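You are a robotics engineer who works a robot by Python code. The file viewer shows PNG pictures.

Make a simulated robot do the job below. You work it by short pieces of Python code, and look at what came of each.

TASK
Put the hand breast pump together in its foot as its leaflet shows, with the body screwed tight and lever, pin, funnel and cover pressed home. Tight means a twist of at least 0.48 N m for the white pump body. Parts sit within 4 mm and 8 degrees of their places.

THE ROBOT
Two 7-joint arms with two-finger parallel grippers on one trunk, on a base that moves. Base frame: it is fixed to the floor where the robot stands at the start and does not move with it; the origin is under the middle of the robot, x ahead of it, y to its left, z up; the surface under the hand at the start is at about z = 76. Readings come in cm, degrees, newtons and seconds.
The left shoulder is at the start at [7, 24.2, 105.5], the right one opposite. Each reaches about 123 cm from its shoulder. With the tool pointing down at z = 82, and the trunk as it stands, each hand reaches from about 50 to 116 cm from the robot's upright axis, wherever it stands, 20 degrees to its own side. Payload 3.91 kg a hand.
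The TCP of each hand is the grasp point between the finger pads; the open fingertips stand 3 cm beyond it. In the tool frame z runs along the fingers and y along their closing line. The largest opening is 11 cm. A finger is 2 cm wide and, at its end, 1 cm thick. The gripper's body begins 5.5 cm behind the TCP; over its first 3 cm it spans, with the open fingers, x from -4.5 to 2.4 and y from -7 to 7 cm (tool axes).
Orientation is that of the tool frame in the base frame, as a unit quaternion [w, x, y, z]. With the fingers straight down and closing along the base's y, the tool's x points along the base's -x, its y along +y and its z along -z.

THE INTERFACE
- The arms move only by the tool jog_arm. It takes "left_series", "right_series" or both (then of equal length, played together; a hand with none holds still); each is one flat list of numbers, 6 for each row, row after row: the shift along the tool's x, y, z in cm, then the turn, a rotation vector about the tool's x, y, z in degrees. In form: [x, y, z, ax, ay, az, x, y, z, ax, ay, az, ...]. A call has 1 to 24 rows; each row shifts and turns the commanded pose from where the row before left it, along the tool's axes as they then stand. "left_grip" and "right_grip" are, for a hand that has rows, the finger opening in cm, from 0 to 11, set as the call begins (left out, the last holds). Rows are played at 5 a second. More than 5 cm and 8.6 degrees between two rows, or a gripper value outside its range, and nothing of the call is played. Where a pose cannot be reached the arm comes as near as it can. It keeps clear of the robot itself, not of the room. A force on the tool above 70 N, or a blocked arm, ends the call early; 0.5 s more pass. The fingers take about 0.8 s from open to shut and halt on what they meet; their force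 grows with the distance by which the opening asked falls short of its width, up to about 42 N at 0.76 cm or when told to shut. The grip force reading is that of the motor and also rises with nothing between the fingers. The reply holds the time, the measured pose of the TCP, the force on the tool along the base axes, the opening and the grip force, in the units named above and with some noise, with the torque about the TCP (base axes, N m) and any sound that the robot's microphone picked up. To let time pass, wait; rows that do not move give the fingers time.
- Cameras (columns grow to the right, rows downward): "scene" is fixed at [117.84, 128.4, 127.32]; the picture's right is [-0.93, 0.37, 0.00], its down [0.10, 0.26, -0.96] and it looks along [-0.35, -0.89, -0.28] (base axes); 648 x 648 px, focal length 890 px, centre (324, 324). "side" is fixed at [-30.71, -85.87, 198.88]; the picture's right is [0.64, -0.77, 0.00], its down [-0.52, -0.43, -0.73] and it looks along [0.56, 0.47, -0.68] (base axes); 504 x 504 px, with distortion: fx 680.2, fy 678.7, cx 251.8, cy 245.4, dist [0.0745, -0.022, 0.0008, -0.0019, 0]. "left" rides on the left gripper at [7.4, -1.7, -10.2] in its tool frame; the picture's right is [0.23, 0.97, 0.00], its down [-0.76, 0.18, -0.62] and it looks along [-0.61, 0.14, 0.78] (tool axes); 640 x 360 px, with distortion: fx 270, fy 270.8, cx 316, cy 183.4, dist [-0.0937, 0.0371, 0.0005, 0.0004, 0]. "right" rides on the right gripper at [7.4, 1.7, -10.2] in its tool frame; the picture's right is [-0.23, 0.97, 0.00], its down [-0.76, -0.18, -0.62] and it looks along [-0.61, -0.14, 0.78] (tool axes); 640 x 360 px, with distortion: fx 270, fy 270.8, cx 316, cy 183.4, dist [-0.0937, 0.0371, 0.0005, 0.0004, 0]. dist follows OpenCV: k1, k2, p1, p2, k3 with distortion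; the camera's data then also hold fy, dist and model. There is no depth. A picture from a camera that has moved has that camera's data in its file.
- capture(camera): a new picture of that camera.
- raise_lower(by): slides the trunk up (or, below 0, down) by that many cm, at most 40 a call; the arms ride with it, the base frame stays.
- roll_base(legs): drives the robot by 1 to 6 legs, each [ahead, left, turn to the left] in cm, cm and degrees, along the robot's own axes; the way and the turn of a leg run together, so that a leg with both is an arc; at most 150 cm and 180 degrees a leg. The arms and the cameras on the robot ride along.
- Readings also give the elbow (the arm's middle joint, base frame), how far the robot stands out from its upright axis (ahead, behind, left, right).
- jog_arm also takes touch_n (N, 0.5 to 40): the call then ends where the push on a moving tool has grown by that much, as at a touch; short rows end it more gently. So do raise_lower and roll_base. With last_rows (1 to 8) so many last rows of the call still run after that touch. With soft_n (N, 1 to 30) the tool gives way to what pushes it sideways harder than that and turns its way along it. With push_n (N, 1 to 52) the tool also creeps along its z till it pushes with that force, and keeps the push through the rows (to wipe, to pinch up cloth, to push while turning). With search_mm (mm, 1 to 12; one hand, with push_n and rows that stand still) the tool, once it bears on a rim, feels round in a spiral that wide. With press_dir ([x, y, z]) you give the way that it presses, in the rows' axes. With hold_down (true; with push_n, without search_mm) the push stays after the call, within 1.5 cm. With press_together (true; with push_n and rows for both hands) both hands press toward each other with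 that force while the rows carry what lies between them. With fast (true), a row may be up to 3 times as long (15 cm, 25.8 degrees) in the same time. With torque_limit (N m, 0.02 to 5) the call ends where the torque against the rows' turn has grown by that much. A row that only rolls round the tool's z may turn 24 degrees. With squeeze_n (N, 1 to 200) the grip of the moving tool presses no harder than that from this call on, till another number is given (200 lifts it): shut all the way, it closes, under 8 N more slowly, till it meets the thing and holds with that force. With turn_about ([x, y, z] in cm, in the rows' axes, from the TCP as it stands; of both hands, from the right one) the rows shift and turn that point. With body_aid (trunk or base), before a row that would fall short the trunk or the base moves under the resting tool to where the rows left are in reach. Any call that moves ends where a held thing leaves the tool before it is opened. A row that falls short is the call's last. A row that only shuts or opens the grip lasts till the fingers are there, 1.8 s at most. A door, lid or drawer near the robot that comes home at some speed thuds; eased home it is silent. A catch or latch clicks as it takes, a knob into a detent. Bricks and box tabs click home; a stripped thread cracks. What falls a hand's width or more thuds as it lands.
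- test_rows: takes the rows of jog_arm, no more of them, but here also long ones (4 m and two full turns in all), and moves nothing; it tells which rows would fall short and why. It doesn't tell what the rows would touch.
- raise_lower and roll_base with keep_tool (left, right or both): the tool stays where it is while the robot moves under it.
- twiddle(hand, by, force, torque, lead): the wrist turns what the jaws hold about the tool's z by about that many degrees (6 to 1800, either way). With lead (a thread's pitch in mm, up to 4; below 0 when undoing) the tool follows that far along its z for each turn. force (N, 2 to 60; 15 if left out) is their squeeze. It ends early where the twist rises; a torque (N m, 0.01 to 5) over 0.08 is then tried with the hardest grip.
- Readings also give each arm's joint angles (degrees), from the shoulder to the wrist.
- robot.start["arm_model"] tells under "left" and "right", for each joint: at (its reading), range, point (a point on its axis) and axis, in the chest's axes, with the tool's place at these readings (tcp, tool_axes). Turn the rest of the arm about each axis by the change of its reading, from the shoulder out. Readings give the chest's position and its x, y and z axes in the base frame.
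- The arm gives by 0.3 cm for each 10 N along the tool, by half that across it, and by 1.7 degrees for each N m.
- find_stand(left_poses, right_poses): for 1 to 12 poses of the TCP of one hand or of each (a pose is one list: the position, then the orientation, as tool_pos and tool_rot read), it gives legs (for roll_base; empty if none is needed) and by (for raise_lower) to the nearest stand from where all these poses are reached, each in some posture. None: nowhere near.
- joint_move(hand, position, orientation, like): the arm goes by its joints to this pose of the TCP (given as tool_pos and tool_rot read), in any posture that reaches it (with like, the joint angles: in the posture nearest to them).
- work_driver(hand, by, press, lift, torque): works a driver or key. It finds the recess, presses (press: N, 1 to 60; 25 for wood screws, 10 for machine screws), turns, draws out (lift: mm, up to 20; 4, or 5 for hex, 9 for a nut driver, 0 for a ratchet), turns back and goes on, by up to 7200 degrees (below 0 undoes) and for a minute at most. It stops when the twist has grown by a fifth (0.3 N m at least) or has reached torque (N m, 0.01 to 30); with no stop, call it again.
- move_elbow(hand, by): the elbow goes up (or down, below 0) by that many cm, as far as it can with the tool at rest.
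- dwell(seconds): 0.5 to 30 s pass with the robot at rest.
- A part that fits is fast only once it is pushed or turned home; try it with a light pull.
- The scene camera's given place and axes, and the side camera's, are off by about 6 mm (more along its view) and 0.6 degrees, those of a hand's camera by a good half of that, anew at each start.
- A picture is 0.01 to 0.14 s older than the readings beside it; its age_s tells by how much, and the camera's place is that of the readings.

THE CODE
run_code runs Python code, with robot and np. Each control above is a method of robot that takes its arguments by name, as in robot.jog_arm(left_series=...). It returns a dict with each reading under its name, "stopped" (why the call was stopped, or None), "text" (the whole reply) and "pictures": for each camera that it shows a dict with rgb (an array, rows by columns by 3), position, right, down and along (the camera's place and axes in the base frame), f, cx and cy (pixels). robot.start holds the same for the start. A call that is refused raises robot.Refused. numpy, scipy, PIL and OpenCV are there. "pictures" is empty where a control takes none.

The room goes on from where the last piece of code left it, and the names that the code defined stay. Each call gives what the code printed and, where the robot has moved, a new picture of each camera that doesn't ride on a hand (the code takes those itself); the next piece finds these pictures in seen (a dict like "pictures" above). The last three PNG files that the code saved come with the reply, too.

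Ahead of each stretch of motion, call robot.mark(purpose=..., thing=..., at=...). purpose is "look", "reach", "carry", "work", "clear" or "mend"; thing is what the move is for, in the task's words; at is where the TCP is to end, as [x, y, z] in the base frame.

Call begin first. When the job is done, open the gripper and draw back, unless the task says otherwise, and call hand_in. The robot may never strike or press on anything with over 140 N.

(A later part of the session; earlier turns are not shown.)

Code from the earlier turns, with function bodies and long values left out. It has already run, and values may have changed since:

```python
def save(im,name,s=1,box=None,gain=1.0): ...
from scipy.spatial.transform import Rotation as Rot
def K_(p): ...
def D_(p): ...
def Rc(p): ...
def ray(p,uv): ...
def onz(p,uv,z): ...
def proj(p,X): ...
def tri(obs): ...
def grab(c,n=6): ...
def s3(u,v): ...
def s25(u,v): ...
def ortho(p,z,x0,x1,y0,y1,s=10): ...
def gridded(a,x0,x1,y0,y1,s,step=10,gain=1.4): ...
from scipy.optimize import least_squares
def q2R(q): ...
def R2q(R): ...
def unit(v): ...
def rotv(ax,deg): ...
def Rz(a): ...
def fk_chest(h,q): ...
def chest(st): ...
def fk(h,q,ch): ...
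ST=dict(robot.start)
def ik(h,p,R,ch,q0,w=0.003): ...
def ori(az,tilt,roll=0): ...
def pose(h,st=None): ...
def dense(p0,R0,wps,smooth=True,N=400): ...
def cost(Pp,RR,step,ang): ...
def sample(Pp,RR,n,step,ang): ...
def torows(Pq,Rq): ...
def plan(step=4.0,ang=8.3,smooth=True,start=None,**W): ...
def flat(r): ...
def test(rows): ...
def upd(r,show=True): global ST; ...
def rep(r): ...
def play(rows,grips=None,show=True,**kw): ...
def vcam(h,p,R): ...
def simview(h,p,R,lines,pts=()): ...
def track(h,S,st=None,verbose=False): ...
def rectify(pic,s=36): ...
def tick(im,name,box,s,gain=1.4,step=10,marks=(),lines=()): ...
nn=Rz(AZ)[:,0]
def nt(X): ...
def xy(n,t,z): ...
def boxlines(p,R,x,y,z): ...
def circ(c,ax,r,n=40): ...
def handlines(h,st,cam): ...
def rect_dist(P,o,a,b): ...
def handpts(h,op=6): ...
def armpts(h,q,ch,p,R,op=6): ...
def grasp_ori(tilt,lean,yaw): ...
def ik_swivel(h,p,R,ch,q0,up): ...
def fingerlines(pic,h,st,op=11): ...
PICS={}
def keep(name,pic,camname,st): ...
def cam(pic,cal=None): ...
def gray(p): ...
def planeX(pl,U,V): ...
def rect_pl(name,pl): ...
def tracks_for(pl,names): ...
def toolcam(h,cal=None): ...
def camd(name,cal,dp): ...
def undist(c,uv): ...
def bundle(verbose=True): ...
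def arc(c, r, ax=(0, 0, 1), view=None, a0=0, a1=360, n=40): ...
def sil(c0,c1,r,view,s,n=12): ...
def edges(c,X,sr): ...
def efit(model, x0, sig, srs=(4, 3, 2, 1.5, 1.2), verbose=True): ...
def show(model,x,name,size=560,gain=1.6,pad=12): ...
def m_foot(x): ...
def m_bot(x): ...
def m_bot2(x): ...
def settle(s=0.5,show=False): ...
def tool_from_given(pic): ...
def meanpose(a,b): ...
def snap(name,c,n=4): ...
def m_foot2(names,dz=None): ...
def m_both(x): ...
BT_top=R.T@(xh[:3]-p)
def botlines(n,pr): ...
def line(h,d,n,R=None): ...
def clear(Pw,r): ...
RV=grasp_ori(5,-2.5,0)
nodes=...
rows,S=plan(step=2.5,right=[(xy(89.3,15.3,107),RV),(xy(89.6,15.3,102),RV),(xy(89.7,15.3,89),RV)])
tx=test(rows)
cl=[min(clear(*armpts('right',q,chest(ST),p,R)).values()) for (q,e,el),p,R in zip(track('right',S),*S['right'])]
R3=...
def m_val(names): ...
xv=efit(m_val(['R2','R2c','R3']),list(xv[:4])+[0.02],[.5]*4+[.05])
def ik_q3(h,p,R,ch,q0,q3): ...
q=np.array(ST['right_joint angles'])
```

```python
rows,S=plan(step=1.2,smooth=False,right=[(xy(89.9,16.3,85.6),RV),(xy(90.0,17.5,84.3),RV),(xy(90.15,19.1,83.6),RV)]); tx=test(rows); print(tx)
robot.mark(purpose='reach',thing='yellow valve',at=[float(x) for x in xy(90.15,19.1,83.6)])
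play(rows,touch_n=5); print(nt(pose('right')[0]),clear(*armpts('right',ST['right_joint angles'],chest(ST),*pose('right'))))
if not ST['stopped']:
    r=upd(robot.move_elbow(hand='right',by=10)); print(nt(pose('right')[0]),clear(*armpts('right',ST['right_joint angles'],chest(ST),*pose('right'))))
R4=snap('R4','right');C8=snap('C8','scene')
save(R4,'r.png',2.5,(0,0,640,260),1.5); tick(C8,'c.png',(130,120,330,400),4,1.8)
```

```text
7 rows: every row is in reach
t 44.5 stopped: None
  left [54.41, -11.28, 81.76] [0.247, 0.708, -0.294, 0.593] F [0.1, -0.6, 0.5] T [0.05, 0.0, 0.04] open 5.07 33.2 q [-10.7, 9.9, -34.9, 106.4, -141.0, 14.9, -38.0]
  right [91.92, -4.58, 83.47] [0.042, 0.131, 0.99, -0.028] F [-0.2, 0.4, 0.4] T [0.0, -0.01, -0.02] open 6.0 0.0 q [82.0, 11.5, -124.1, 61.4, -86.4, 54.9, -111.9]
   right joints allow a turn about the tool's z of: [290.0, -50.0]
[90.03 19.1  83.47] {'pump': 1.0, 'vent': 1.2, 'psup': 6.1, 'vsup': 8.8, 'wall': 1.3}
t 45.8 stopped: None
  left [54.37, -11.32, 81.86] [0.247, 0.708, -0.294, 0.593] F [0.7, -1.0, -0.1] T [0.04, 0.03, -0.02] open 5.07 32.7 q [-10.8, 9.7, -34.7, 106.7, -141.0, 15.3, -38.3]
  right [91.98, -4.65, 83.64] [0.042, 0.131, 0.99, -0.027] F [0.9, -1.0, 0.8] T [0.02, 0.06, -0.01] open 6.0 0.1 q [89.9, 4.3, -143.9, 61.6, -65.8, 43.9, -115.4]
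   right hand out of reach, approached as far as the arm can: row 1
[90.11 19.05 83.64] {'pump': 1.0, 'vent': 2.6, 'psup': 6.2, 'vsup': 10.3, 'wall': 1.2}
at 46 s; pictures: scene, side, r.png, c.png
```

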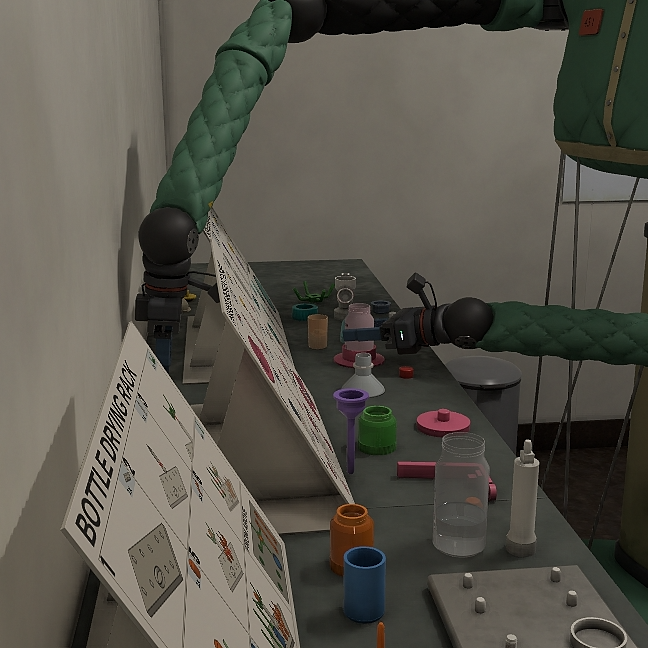

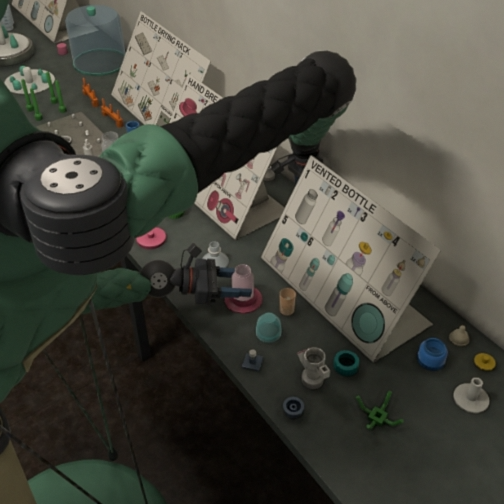

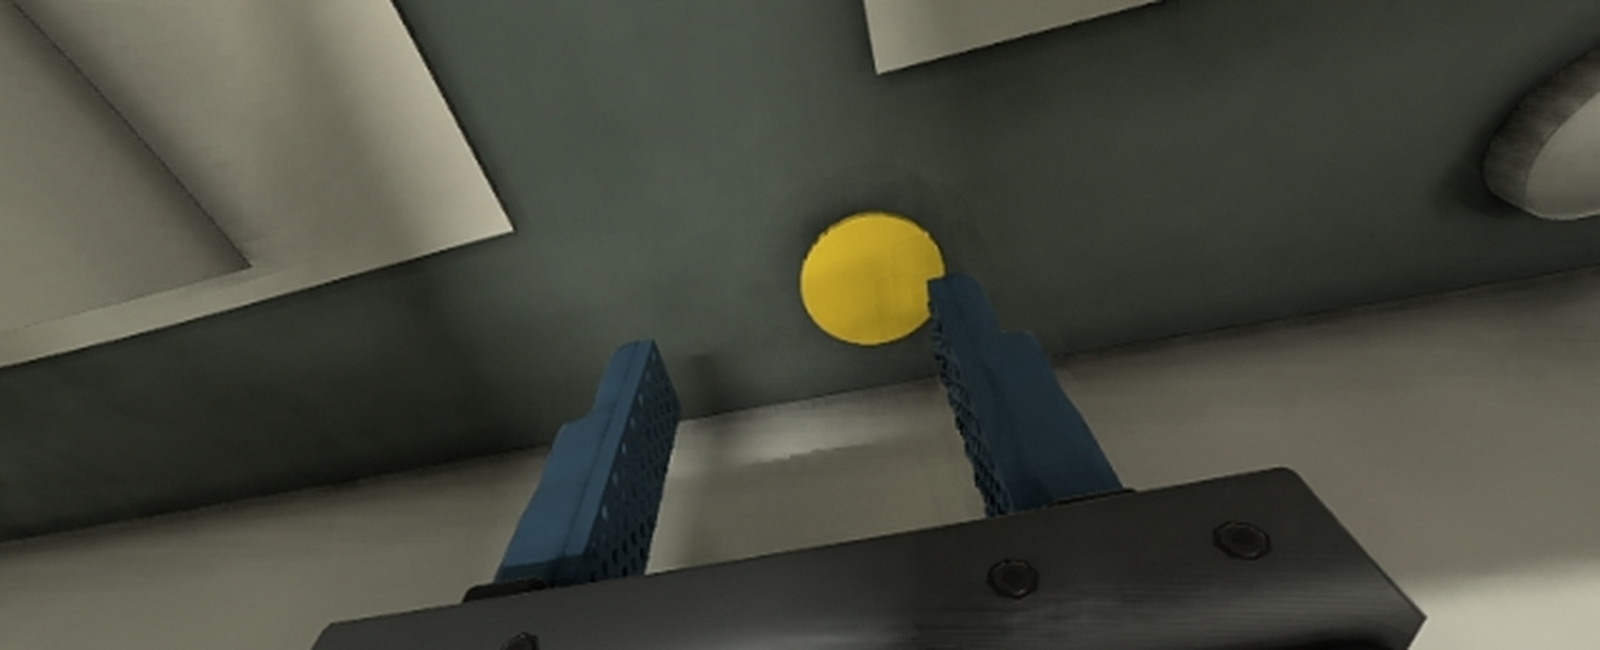

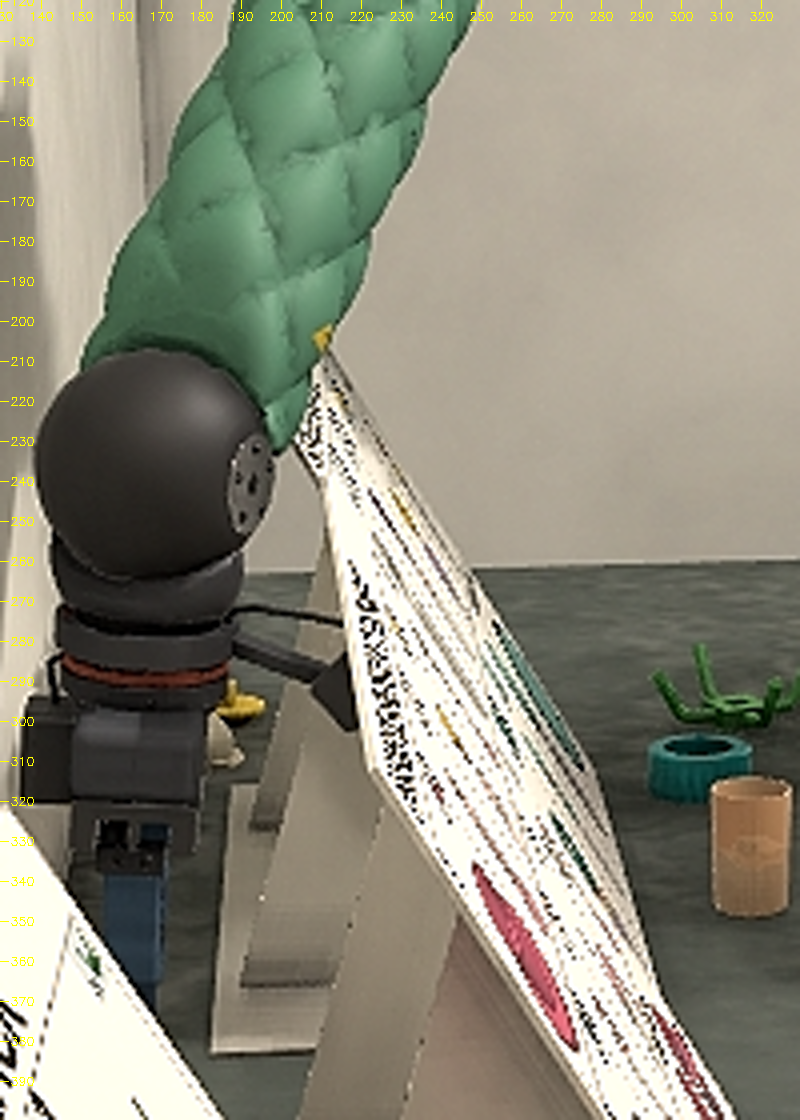

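```python
def m_val(names):
    def m(x):
        cx,cy,r,zt=x[:4]; out=[]
        for n in names:
            c=cam(n); v=c['position']
            if n=='R4': out+=[(c,arc([cx,cy,zt],r,view=v,a0=-50,a1=185))]
            elif n=='L0': out+=[(c,arc([cx,cy,zt],r,view=v,a0=50,a1=160))]
            else: out+=[(c,arc([cx,cy,zt],r,view=v))]
        return out
    return m
xv=efit(m_val(['R2','R3','R4','L0']),xv[:4],[.5]*4); print(nt([xv[0],xv[1],xv[3]]))
xv4=efit(m_val(['R4']),list(xv[:2])+[1.86,77.65],[.5,.5,.03,.3]); print(nt([xv4[0],xv4[1],xv4[3]])); show(m_val(['R4']),xv4,'a.png')
print('plates',nt(tri([(cam('R2'),(313.3,50)),(cam('R3'),s25(683,144)),(cam('R4'),s25(514,231))])[0]),nt(tri([(cam('R2'),(376,25.3)),(cam('R3'),s25(998,17)),(cam('R4'),s25(878,73))])[0]))
print('wall',[nt(onz(cam('R4'),s25(*u),76)) for u in [(300,486),(800,396),(1400,297)]])
print(nt(tool_from_given(R4)[0]),nt(R4['tool_read'][0]))
q=np.array(ST['right_joint angles']); VAL=xy(90.85,20.85,77.5)
for tilt,dn in [(5,-.3),(3,-.5),(2,-.6)]:
  for lean in (-2.5,-5,-7,-9):
    R=grasp_ori(tilt,lean,0); p=VAL-2.5*R[:,2]+dn*nn; o=[]
    for q3 in (-124,-134,-144):
        qq=ik_q3('right',p,R,chest(ST),q,q3); c=clear(*armpts('right',qq,chest(ST),p,R)); o.append((c['pump'],c['vent']))
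    print(tilt,dn,lean,o,c['wall'],nt(p))
```

```text
fit [93.1, -3.07, 1.85, 77.88] med px 0.27
[90.78 20.87 77.88]
fit [93.14, -3.07, 1.87, 77.84] med px 0.14
[90.83 20.88 77.84]
plates [87.77 11.65 76.42] [86.13 21.77 76.82]
wall [array([95.47, -2.69, 76.  ]), array([95.49, 17.87, 76.  ]), array([95.58, 36.32, 76.  ])]
[90.09 19.19 83.79] [90.11 19.05 83.64]
5 -0.3 -2.5 [(1.5, -0.7), (1.3, 0.3), (1.1, 1.3)] 1.0 [90.33 20.96 79.99]
5 -0.3 -5 [(1.0, -0.3), (0.8, 0.7), (0.6, 1.7)] 1.0 [90.33 21.07 79.98]
5 -0.3 -7 [(0.5, 0.1), (0.3, 1.1), (0.1, 2.1)] 1.0 [90.33 21.15 79.97]
5 -0.3 -9 [(-0.0, 0.6), (-0.2, 1.6), (-0.3, 2.5)] 1.0 [90.33 21.24 79.96]
3 -0.5 -2.5 [(1.9, -0.6), (1.7, 0.3), (1.5, 1.3)] 0.9 [90.22 20.96 79.99]
3 -0.5 -5 [(1.3, -0.2), (1.1, 0.8), (0.9, 1.7)] 0.9 [90.22 21.07 79.99]
3 -0.5 -7 [(0.8, 0.2), (0.6, 1.2), (0.5, 2.1)] 0.9 [90.22 21.15 79.98]
3 -0.5 -9 [(0.3, 0.6), (0.2, 1.6), (0.1, 2.5)] 0.9 [90.22 21.24 79.97]
2 -0.6 -2.5 [(2.1, -0.6), (1.9, 0.4), (1.7, 1.3)] 0.8 [90.16 20.96 80.  ]
2 -0.6 -5 [(1.5, -0.2), (1.3, 0.8), (1.1, 1.7)] 0.8 [90.16 21.07 79.99]
2 -0.6 -7 [(1.0, 0.3), (0.8, 1.2), (0.6, 2.1)] 0.8 [90.16 21.15 79.98]
2 -0.6 -9 [(0.5, 0.6), (0.4, 1.6), (0.3, 2.6)] 0.8 [90.16 21.24 79.97]
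at 46 s; pictures: a.png
```

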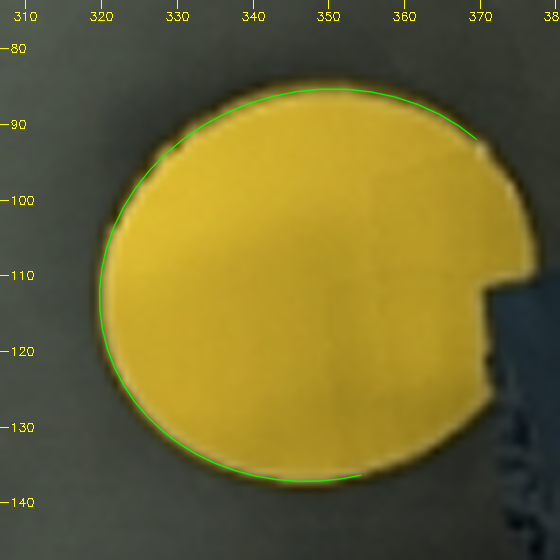

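```python
RV=grasp_ori(3,-5,0); dcor=R4['tool_read'][0]-R4['tool'][0]
VAL=xy(90.83,20.88,77.65); PV=VAL-2.45*RV[:,2]-0.4*nn+dcor; print(nt(PV))
rows,S=plan(step=1.5,smooth=False,right=[(PV+[0,0,2.0],RV)]); print(test(rows))
robot.mark(purpose='reach',thing='yellow valve',at=[float(x) for x in PV])
play(rows); print(nt(pose('right')[0]),clear(*armpts('right',ST['right_joint angles'],chest(ST),*pose('right'))))
R5=snap('R5','right');save(R5,'r.png',2.5,(0,0,640,260),1.5)
xv5=efit(m_val(['R5']),xv4,[.5,.5,.01,.3]); p,R=R5['tool']; print(nt([xv5[0],xv5[1],xv5[3]]),R.T@(np.array([xv5[0],xv5[1],xv5[3]])-p))
```

```text
[90.31 21.02 80.01]
2 rows: every row is in reach
t 46.6 stopped: None
  left [54.48, -11.23, 81.76] [0.246, 0.708, -0.295, 0.593] F [1.2, -0.1, 1.8] T [0.03, -0.1, 0.03] open 5.07 33.3 q [-10.8, 9.7, -34.7, 106.6, -140.9, 15.1, -38.5]
  right [92.66, -2.74, 81.73] [0.02, 0.124, 0.991, -0.048] F [-0.2, 0.0, 0.2] T [-0.02, -0.01, 0.01] open 6.0 0.0 q [84.0, 4.1, -135.4, 54.5, -71.4, 52.9, -117.8]
   right joints allow a turn about the tool's z of: [290.0, -50.0]
[90.27 21.07 81.73] {'pump': 1.6, 'vent': 2.3, 'psup': 4.0, 'vsup': 10.5, 'wall': 0.8}
fit [93.18, -3.05, 1.87, 77.57] med px 0.15
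[90.85 20.9  77.57] [-0.37  0.2   4.23]
at 47 s; pictures: scene, side, r.png
```

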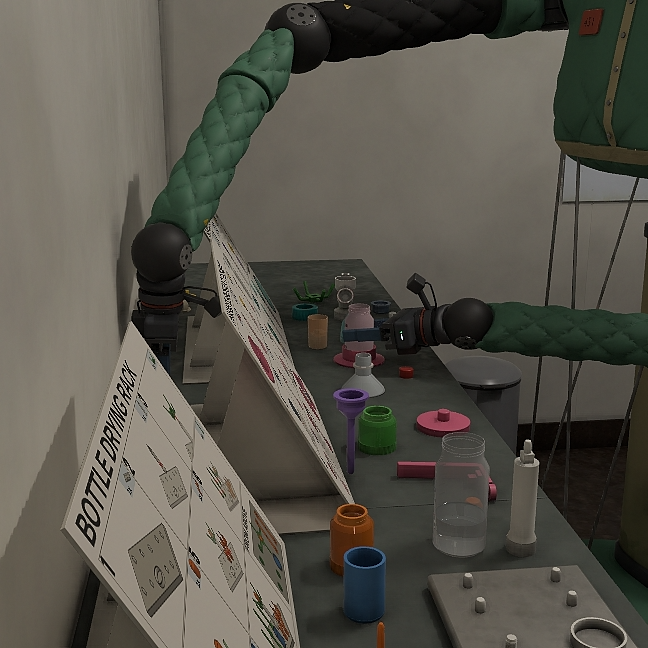

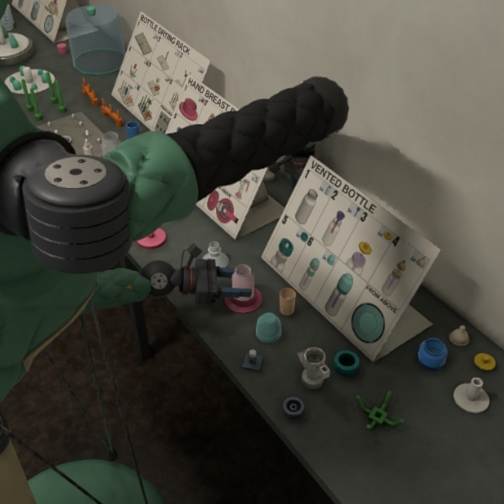

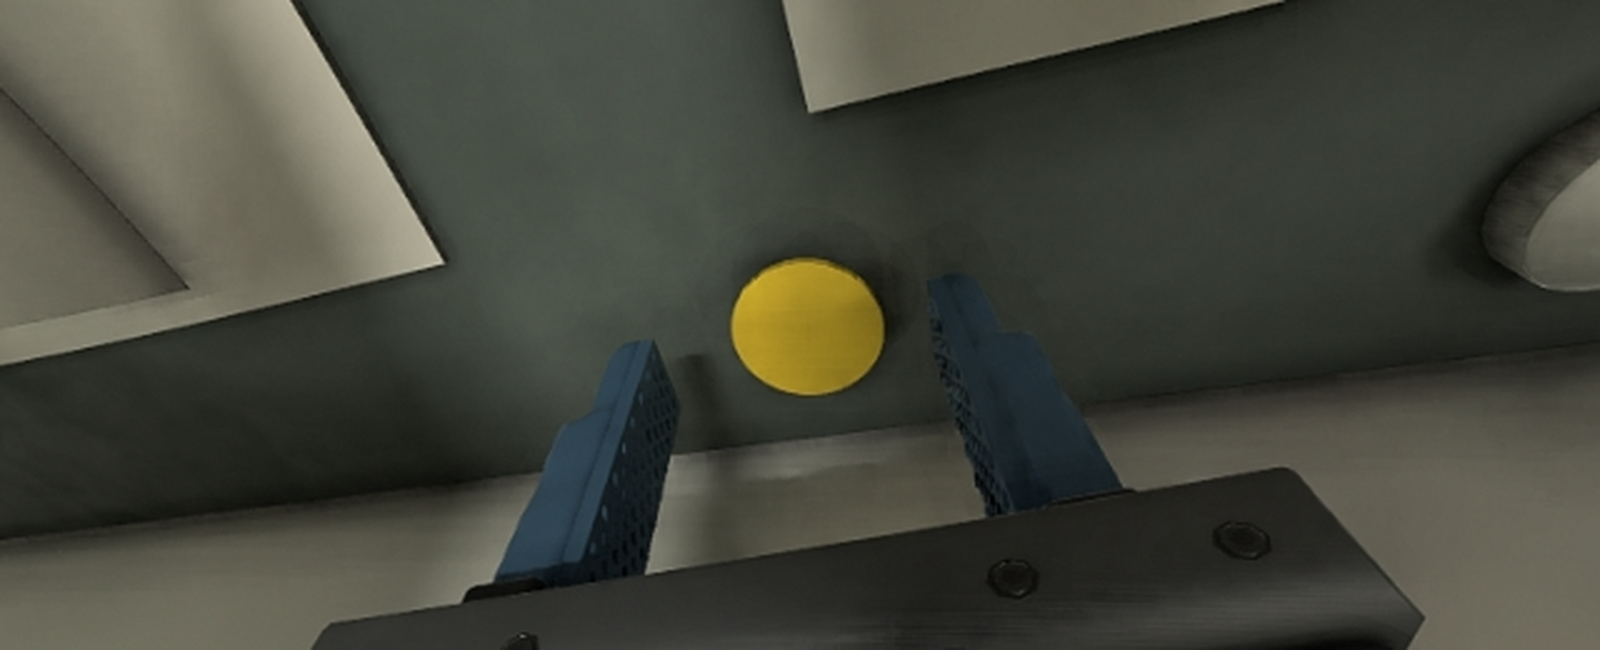

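```python
p0,R0_=R5['tool']; vtop=np.array([xv5[0],xv5[1],xv5[3]+0.05]); RV=grasp_ori(3,-6,0)
pt=vtop-RV@np.array([-0.35,0,2.35]); d=pt-p0; print(nt(d))
p,R=pose('right'); rows,S=plan(step=2.5,smooth=False,right=[(p+d,RV)]); print(rows)
play(rows); print(nt(pose('right')[0]),clear(*armpts('right',ST['right_joint angles'],chest(ST),*pose('right'))))
R6=snap('R6','right')
def m_val2(n,a0=75,a1=285):
    def m(x):
        c=cam(n); v=c['position']; return [(c,arc([x[0],x[1],x[3]],x[2],view=v,a0=a0,a1=a1)),(c,arc([x[0],x[1],x[3]-.25],x[2],view=v,a0=-60,a1=60))]
    return m
xv6=efit(m_val2('R6'),xv5,[.5,.5,.01,.3]); p,R=R6['tool']; vt=R.T@(np.array([xv6[0],xv6[1],xv6[3]])-p); print(nt([xv6[0],xv6[1],xv6[3]]),vt)
show(m_val2('R6'),xv6,'a.png',700,pad=40)
if vt[2]<2.55 and abs(vt[1])<0.4:
    r=upd(robot.jog_arm(right_series=[0]*6,right_grip=0,squeeze_n=14)); print(clear(*armpts('right',ST['right_joint angles'],chest(ST),*pose('right'))))
    R7=snap('R7','right'); tick(R7,'r.png',(240,70,400,210),6,1.6)
```

```text
[ 0.11  0.07 -1.84]
{'right': array([[-0.02,  0.23,  1.83,  0.85,  0.01,  0.39]])}
t 47.3 stopped: None
  left [54.45, -11.24, 81.76] [0.248, 0.707, -0.296, 0.592] F [0.0, -0.2, -0.2] T [0.02, -0.07, -0.01] open 5.07 33.1 q [-10.8, 9.7, -34.7, 106.6, -141.1, 15.2, -38.2]
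  right [92.88, -2.63, 80.14] [0.019, 0.129, 0.99, -0.054] F [0.1, 0.2, -0.9] T [0.01, -0.01, -0.01] open 6.0 0.1 q [81.5, 4.0, -132.8, 51.9, -74.4, 54.5, -117.6]
   right joints allow a turn about the tool's z of: [290.0, -50.0]
[90.46 21.23 80.14] {'pump': 1.2, 'vent': 1.0, 'psup': 3.6, 'vsup': 9.4, 'wall': 0.6}
fit [93.27, -3.03, 1.87, 77.48] med px 0.12
[90.94 20.95 77.48] [-0.43 -0.03  2.68]
at 47 s; pictures: scene, side, a.png
```

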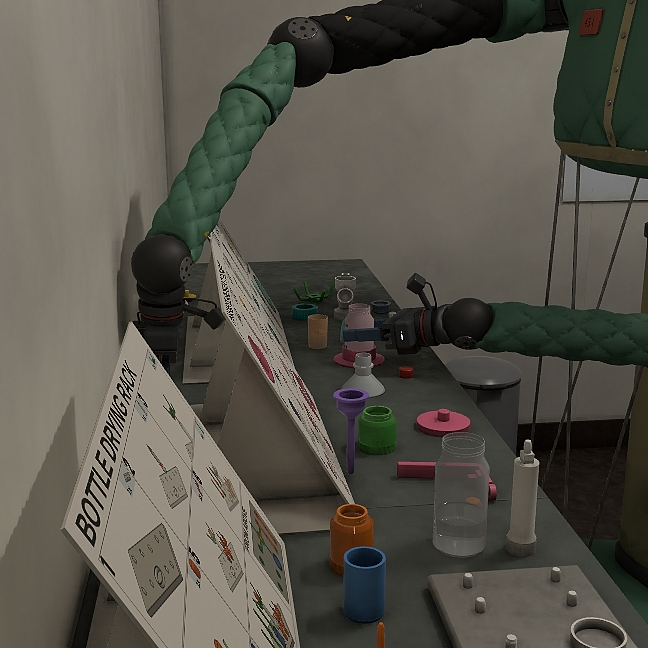

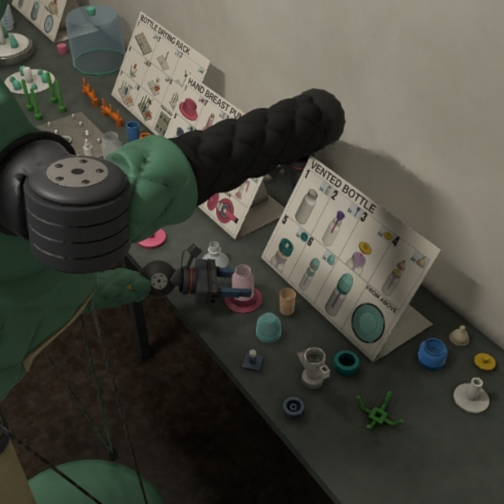

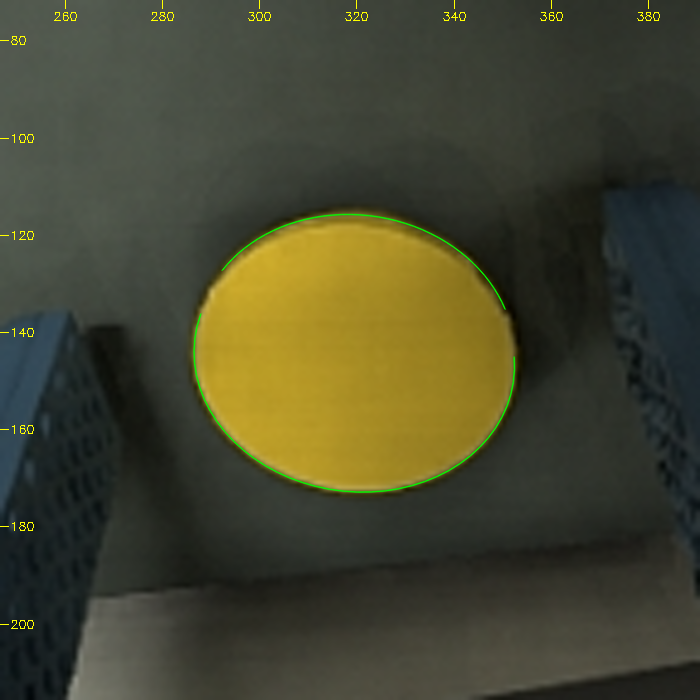

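```python
r=upd(robot.jog_arm(right_series=[0.05,0,0.38,0,0,0],right_grip=0,squeeze_n=14)); settle(0.5,True)
print(nt(pose('right')[0]),clear(*armpts('right',ST['right_joint angles'],chest(ST),*pose('right'))))
R7=snap('R7','right'); tick(R7,'r.png',(240,70,400,210),6,1.6)
```

```text
t 48.6 stopped: None
  left [54.45, -11.23, 81.77] [0.245, 0.709, -0.294, 0.592] F [-0.1, 0.0, 0.6] T [-0.01, -0.01, 0.04] open 5.07 33.2 q [-10.8, 9.8, -34.8, 106.5, -141.0, 15.1, -38.2]
  right [92.88, -2.71, 79.73] [0.02, 0.129, 0.99, -0.055] F [-0.7, -1.0, -0.2] T [0.02, -0.01, -0.02] open 4.38 0.1 q [80.3, 4.2, -131.1, 50.9, -76.2, 55.3, -117.8]
   right joints allow a turn about the tool's z of: [290.0, -50.0]
t 49.3 stopped: None
  left [54.45, -11.23, 81.77] [0.246, 0.709, -0.295, 0.591] F [0.0, 0.6, -0.2] T [-0.01, 0.03, -0.03] open 5.07 32.9 q [-10.7, 9.8, -34.8, 106.5, -141.0, 15.1, -38.2]
  right [92.83, -2.67, 79.73] [0.02, 0.129, 0.99, -0.055] F [-0.1, 0.2, -0.2] T [0.0, 0.01, 0.01] open 3.55 10.1 q [80.3, 4.2, -131.2, 51.1, -76.3, 55.3, -117.6]
[90.42 21.18 79.73] {'pump': 1.1, 'vent': 0.5, 'psup': 3.6, 'vsup': 8.9, 'wall': 0.7}
at 49 s; pictures: scene, side, r.png
```

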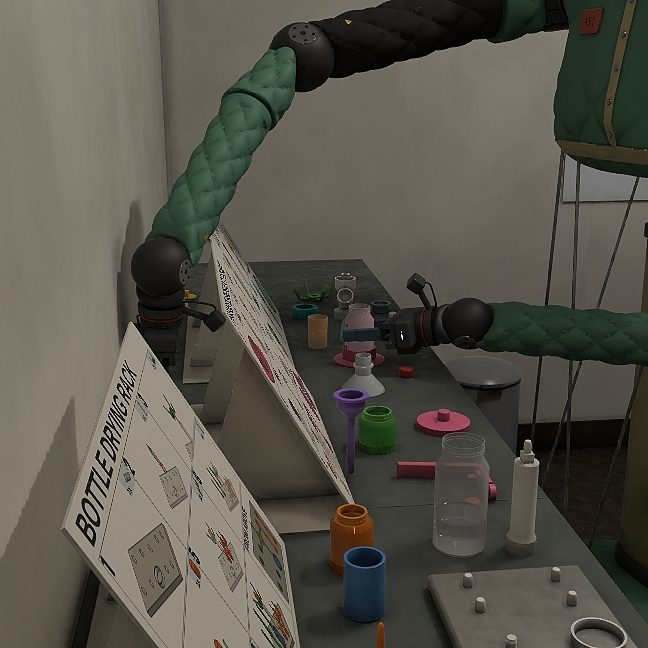

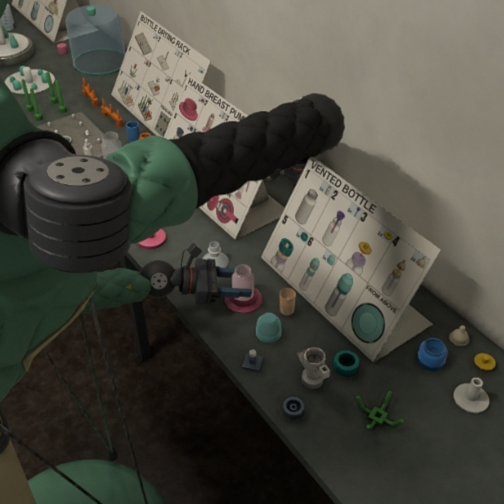

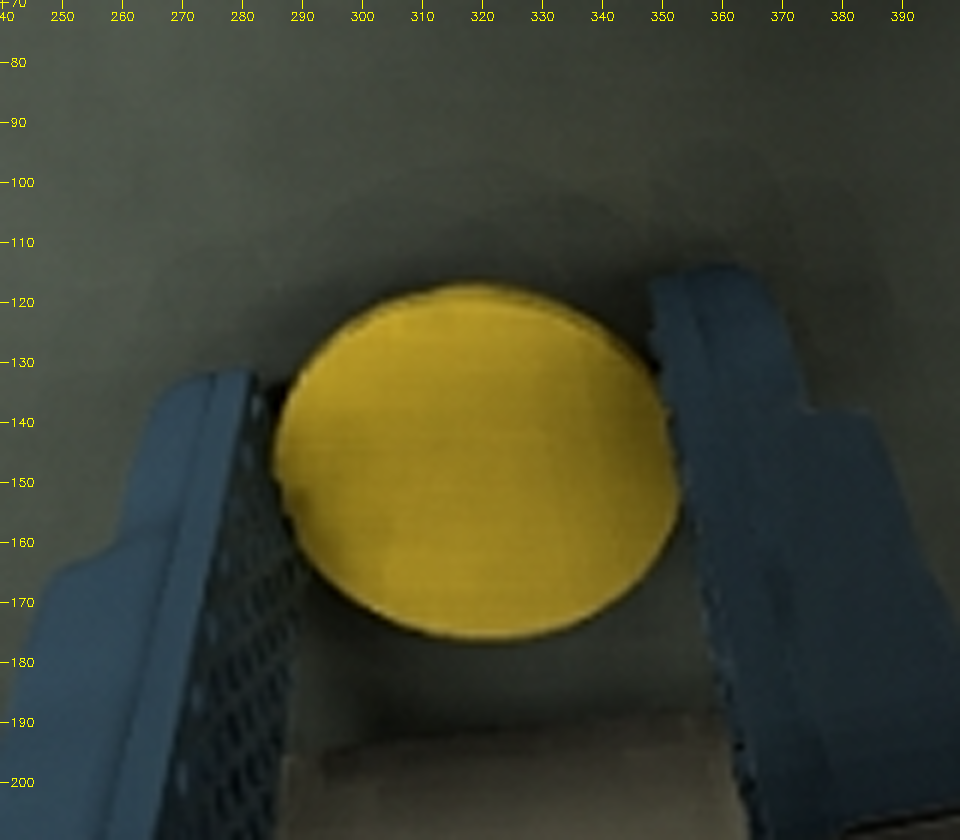

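```python
def m_valT(n):
    def m(x):
        c=cam(n); v=c['position']; a=unit([x[4],x[5],1]); t=np.array([x[0],x[1],x[3]])
        return [(c,arc(t,x[2],a,v,110,250)),(c,arc(t-.25*a,x[2],a,v,-60,60)),(c,arc(t,x[2],a,v,270,290,6)),(c,arc(t,x[2],a,v,70,90,6))]
    return m
x7=efit(m_valT('R7'),list(xv6)+[0,0],[.5,.5,.01,.3,.03,.03]); p,R=R7['tool']; VT=R.T@(np.array([x7[0],x7[1],x7[3]])-p); VA=R.T@unit([x7[4],x7[5],1]); print(VT,VA)
RV2=grasp_ori(3,-3,0); RP=Rz(30)@R
NECK=np.array([55.3,-12.17,86.05]); hov=NECK+[0,0,2.9]-RP@VT
out=[(xy(90.2,20.6,82.4),grasp_ori(4,-4.5,0)),(xy(90.05,19.0,83.5),RV2),(xy(89.9,17.3,84.3),RV2),(xy(89.8,16.1,85.6),RV2),(xy(89.6,15.1,89),RV2)]
rowsA,SA=plan(step=1.3,smooth=False,right=out)
rowsB,SB=plan(step=4,start=dict(right=out[-1]),right=[(xy(89.4,15.1,102),RV2),(xy(86,15,109),RV2),(xy(76,13,109),RV2),(hov+[3,1,7],RP),(hov,RP)])
rows={'right':np.r_[rowsA['right'],rowsB['right']]}; print(test(rows))
q=np.array(ST['right_joint angles'])
for p,R in list(zip(*SA['right']))+list(zip(*SB['right'])):
    q=ik_q3('right',p,R,chest(ST),q,-124); Pw,r=armpts('right',q,chest(ST),p,R,3.6); Pw=np.r_[Pw,[p+R@[0,0,3]]]; r=np.r_[r,2]
    print(nt(p),clear(Pw,r))
```

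```text
fit [93.26, -3.11, 1.87, 77.45, -0.02, 0.02] med px 0.16
[-0.39 -0.05  2.34] [-0.03 -0.09 -1.  ]
25 rows: every row is in reach
[90.42 21.18 79.73] {'pump': 1.1, 'vent': -0.1, 'psup': 3.6, 'vsup': 7.9, 'wall': 0.7}
[90.33 20.93 80.89] {'pump': 1.3, 'vent': 0.4, 'psup': 4.0, 'vsup': 8.5, 'wall': 0.8}
[90.23 20.68 82.05] {'pump': 1.6, 'vent': 1.2, 'psup': 4.4, 'vsup': 9.0, 'wall': 1.0}
[90.14 19.92 82.87] {'pump': 1.6, 'vent': 1.3, 'psup': 5.3, 'vsup': 9.0, 'wall': 1.0}
[90.04 18.94 83.53] {'pump': 1.2, 'vent': 1.4, 'psup': 6.3, 'vsup': 9.0, 'wall': 1.1}
[89.95 17.86 84.03] {'pump': 1.1, 'vent': 1.4, 'psup': 7.1, 'vsup': 8.8, 'wall': 1.1}
[89.87 16.92 84.71] {'pump': 1.3, 'vent': 1.7, 'psup': 7.9, 'vsup': 8.4, 'wall': 1.2}
[89.8  16.11 85.59] {'pump': 1.5, 'vent': 2.1, 'psup': 8.6, 'vsup': 7.7, 'wall': 1.3}
[89.73 15.77 86.72] {'pump': 1.6, 'vent': 2.9, 'psup': 8.9, 'vsup': 7.5, 'wall': 1.4}
[89.67 15.44 87.86] {'pump': 1.7, 'vent': 3.6, 'psup': 9.3, 'vsup': 7.3, 'wall': 1.4}
[89.6 15.1 89. ] {'pump': 1.9, 'vent': 3.3, 'psup': 9.7, 'vsup': 7.0, 'wall': 1.5}
[89.6 15.1 89. ] {'pump': 1.9, 'vent': 3.3, 'psup': 9.7, 'vsup': 7.0, 'wall': 1.5}
[89.54 15.1  92.99] {'pump': 2.4, 'vent': 2.9, 'psup': 10.0, 'vsup': 7.4, 'wall': 1.6}
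[89.48 15.1  96.98] {'pump': 4.4, 'vent': 2.9, 'psup': 10.6, 'vsup': 8.4, 'wall': 1.6}
[ 89.27  15.1  100.96] {'pump': 5.6, 'vent': 4.7, 'psup': 12.3, 'vsup': 10.7, 'wall': 1.8}
[ 88.06  15.06 104.74] {'pump': 6.4, 'vent': 3.6, 'psup': 14.1, 'vsup': 10.8, 'wall': 3.0}
[ 85.94  14.91 108.08] {'pump': 5.7, 'vent': 2.8, 'psup': 14.5, 'vsup': 11.3, 'wall': 5.2}
[ 82.2   14.24 109.  ] {'pump': 6.0, 'vent': 2.6, 'psup': 14.9, 'vsup': 11.1, 'wall': 8.9}
[ 78.29  13.44 108.96] {'pump': 7.2, 'vent': 4.6, 'psup': 15.7, 'vsup': 10.9, 'wall': 12.8}
[ 74.63  12.25 108.06] {'pump': 9.7, 'vent': 7.0, 'psup': 17.1, 'vsup': 11.1, 'wall': 16.4}
[ 71.47  10.68 106.2 ] {'pump': 12.2, 'vent': 8.8, 'psup': 19.1, 'vsup': 11.5, 'wall': 19.5}
[ 68.36   9.09 104.27] {'pump': 14.6, 'vent': 10.5, 'psup': 21.1, 'vsup': 12.9, 'wall': 21.0}
[ 65.25   7.51 102.34] {'pump': 17.0, 'vent': 12.2, 'psup': 23.5, 'vsup': 15.1, 'wall': 21.7}
[ 62.14   5.92 100.42] {'pump': 19.5, 'vent': 13.9, 'psup': 26.6, 'vsup': 17.7, 'wall': 22.4}
[59.2   4.39 98.21] {'pump': 21.6, 'vent': 15.4, 'psup': 29.1, 'vsup': 19.3, 'wall': 23.2}
[57.36  3.29 94.88] {'pump': 22.3, 'vent': 15.3, 'psup': 30.8, 'vsup': 20.3, 'wall': 23.8}
[55.98  2.39 91.25] {'pump': 22.5, 'vent': 14.6, 'psup': 32.4, 'vsup': 21.6, 'wall': 24.4}
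at 49 s; pictures: scene, side
```

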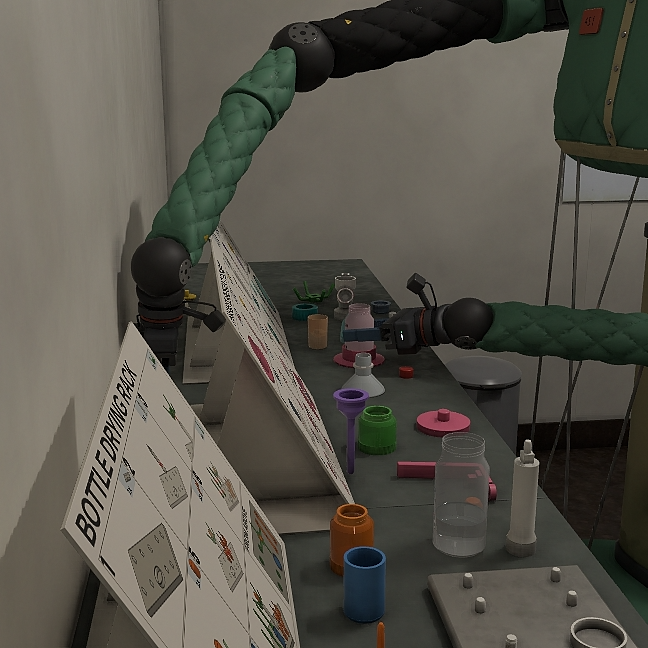

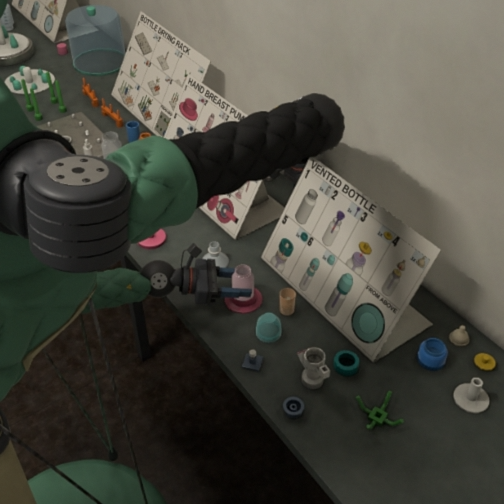

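```python
robot.mark(purpose='carry',thing='yellow valve onto the bottle',at=[float(x) for x in hov])
r=play(rowsA)
print(nt(pose('right')[0]))
if not r['stopped'] and r['right_opening']>3.2:
    rowsB,SB=plan(step=4,right=[(xy(89.4,15.1,102),RV2),(xy(86,15,109),RV2),(xy(76,13,109),RV2),(hov+[3,1,7],RP),(hov,RP)])
    tx=test(rowsB); print(tx)
    if 'every row' in tx:
        play(rowsB); settle(); print(hov,pose('right')[0],ST['right_elbow'])
        R8=snap('R8','right');L7=snap('L7','left');C9=snap('C9','scene');S7=snap('S7','side')
        tick(R8,'r.png',(220,40,420,220),5,1.6); tick(L7,'l.png',(240,0,440,160),5,1.5)
        save(np.hstack([tick(S7,None,(205,215,275,295),10,1.4),tick(C9,None,(325,255,395,335),10,1.7)]),'a.png')
```

```text
t 51.9 stopped: None
  left [54.5, -11.23, 81.82] [0.245, 0.709, -0.295, 0.592] F [-0.4, 0.0, 0.8] T [-0.03, -0.02, 0.04] open 5.07 33.6 q [-10.8, 9.7, -34.8, 106.5, -141.1, 15.1, -38.2]
  right [90.32, -8.78, 88.96] [0.021, 0.13, 0.991, -0.027] F [-0.1, -1.2, 0.1] T [0.02, 0.0, -0.05] open 3.51 11.5 q [88.0, 16.5, -126.3, 69.8, -82.5, 56.2, -112.3]
   right joints allow a turn about the tool's z of: [290.0, -50.0]
[89.56 14.63 88.96]
15 rows: every row is in reach
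t 55.3 stopped: None
  left [54.52, -11.28, 81.81] [0.246, 0.708, -0.295, 0.593] F [0.6, 0.0, 0.8] T [-0.03, -0.09, 0.0] open 5.07 33.3 q [-10.7, 9.7, -34.7, 106.5, -140.8, 15.1, -38.3]
  right [54.95, -11.78, 91.38] [0.032, -0.134, 0.989, -0.05] F [-0.2, -0.3, 1.0] T [0.02, 0.0, 0.0] open 3.51 11.8 q [87.8, 34.9, -126.1, 122.7, -118.8, 66.2, -98.4]
   right joints allow a turn about the tool's z of: [320.0, -80.0]
[ 54.73 -12.02  91.25] [ 54.95 -11.77  91.4 ] [52.96, -52.68, 136.7]
at 56 s; pictures: scene, side, r.png, l.png, a.png
```

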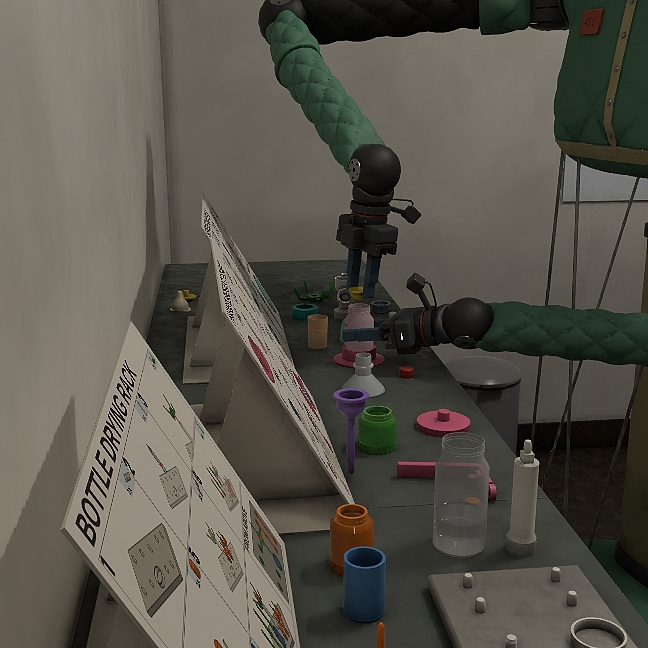

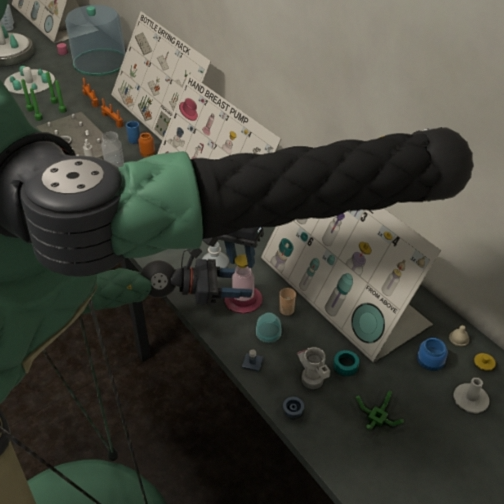

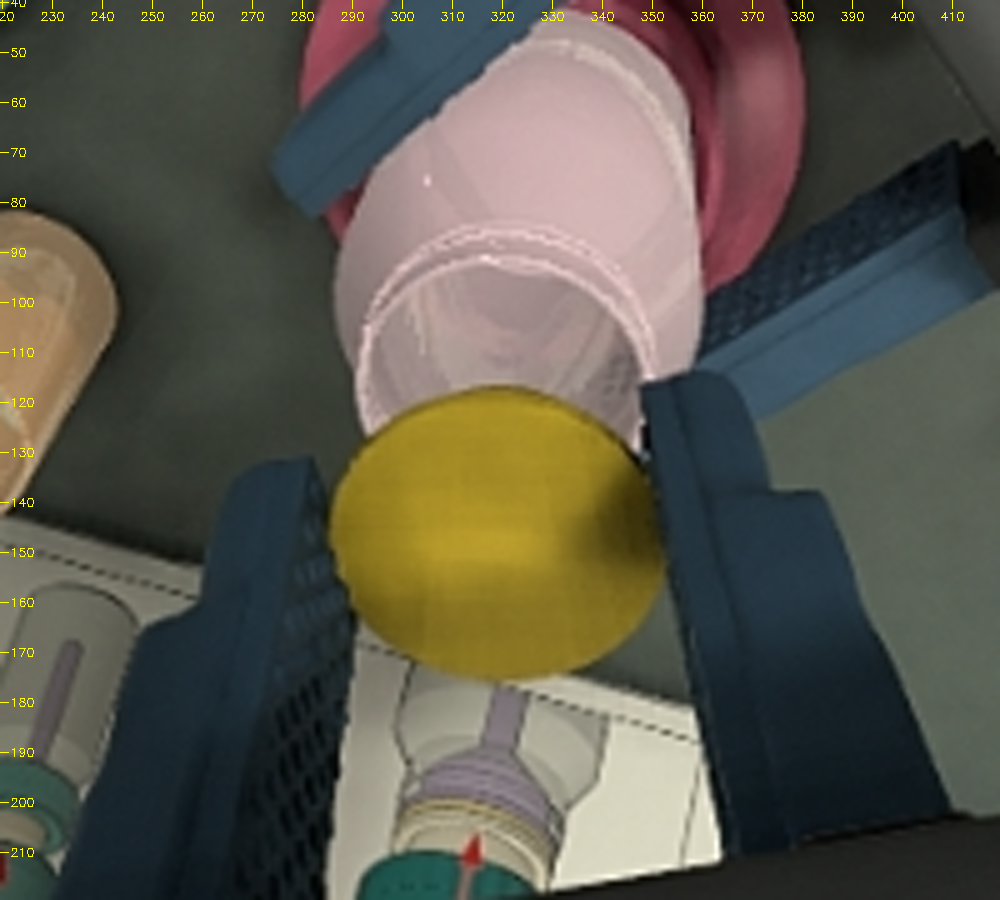

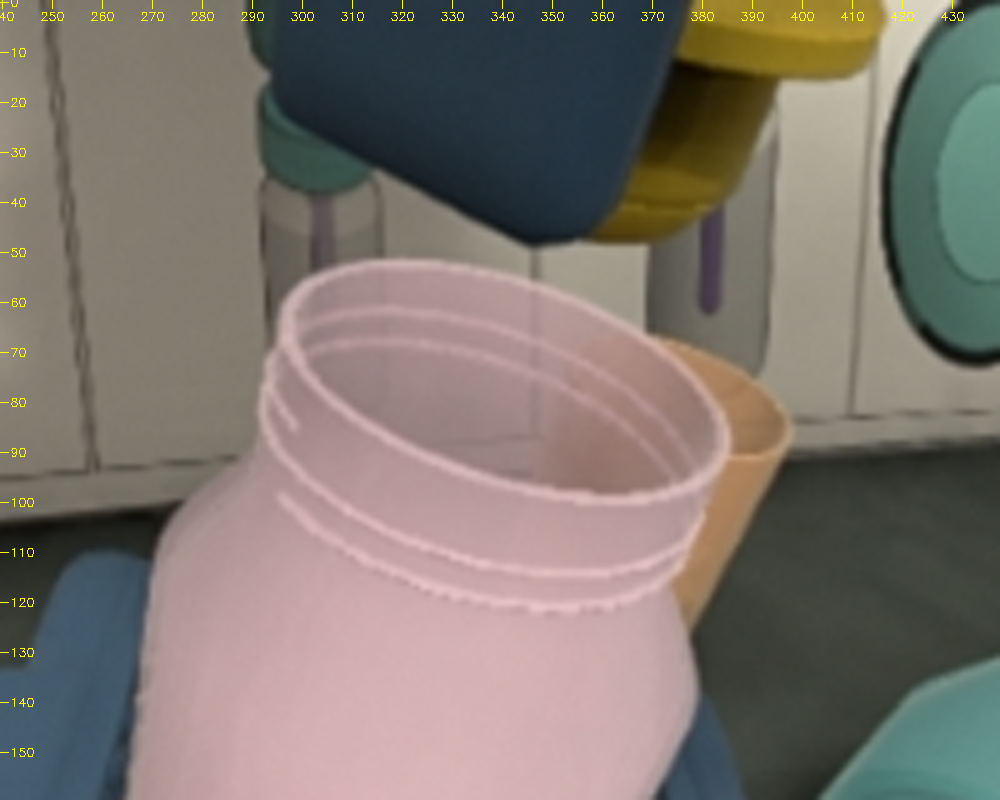

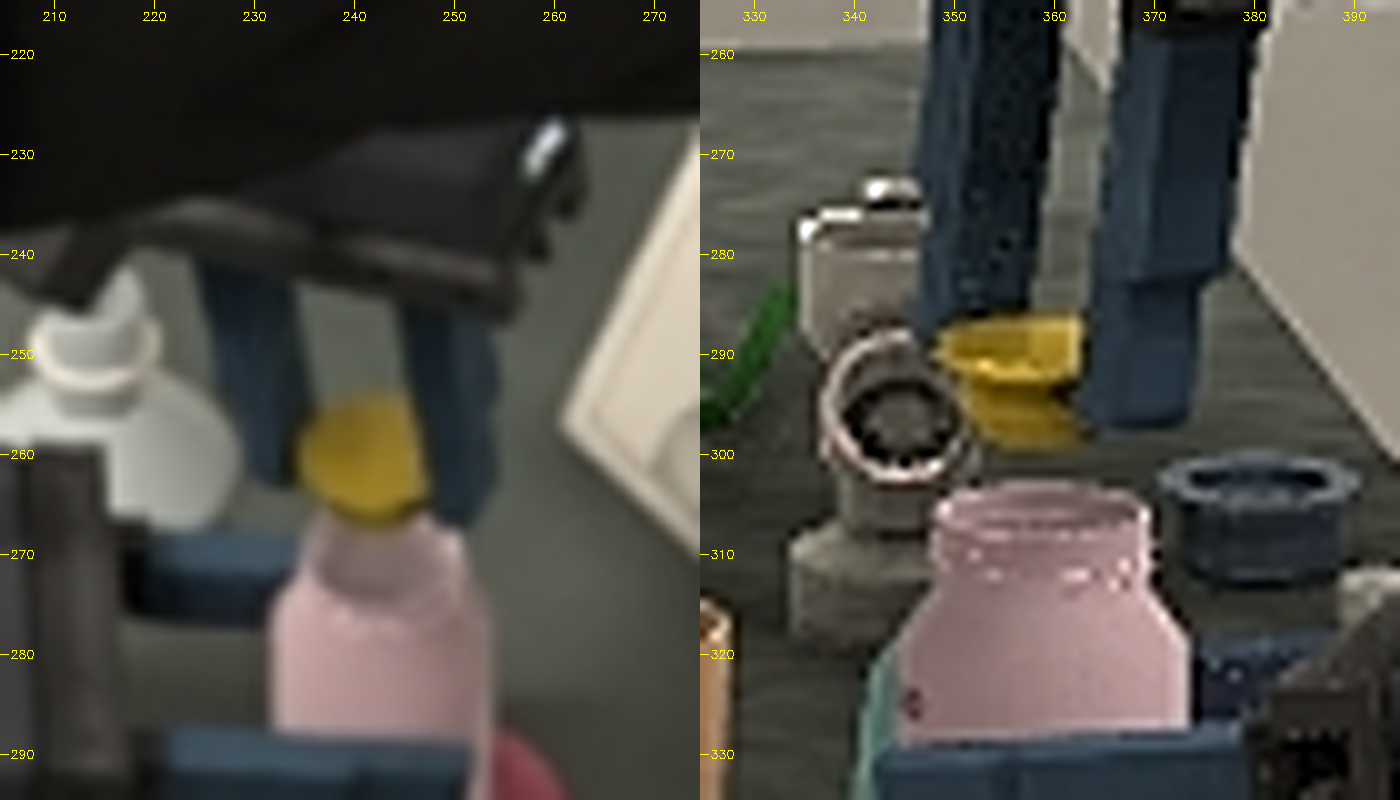

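```python
def shifted(n,d):
    c=cam(n); c['position']=c['position']+np.array(d); return c
def m_vn(rn,ln):
    def m(x):
        N=x[:3];V=x[3:6];rv=x[9];rr=x[10]; c=cam(rn); v=c['position']; d=shifted(ln,x[6:9]); w=d['position']; a=PICS[rn]['tool'][1]@VA
        return [(c,arc(V,rv,a,v,110,250)),(c,arc(V-.25*a,rv,a,v,-60,60)),(c,arc(N,rr-.12,view=v,a0=-85,a1=85)),
                (d,arc(N,rr,view=w,a0=85,a1=275)),(d,arc(N,rr-.12,view=w,a0=-70,a1=70)),(d,arc(V-.25*a,rv,a,w,25,80,14))]
    return m
p,R=R8['tool']; V0=p+R@VT; p,R=L7['tool']; N0=p+R@BT_top; print(V0,N0)
x=efit(m_vn('R8','L7'),np.r_[N0,V0,0,0,0,1.86,1.88],[.3]*6+[.15]*3+[.04,.04],srs=(5,4,3,2,1.5,1.2)); show(m_vn('R8','L7'),x,'a.png',800); print(x[3:6]-x[:3])
```

```text
[ 55.49 -11.96  89.04] [ 55.34 -12.16  85.99]
fit [55.38, -12.21, 85.83, 55.38, -11.94, 89.17, -0.26, 0.37, 0.09, 1.86, 1.99] med px 0.14
[0.   0.27 3.34]
at 56 s; pictures: a.png
```

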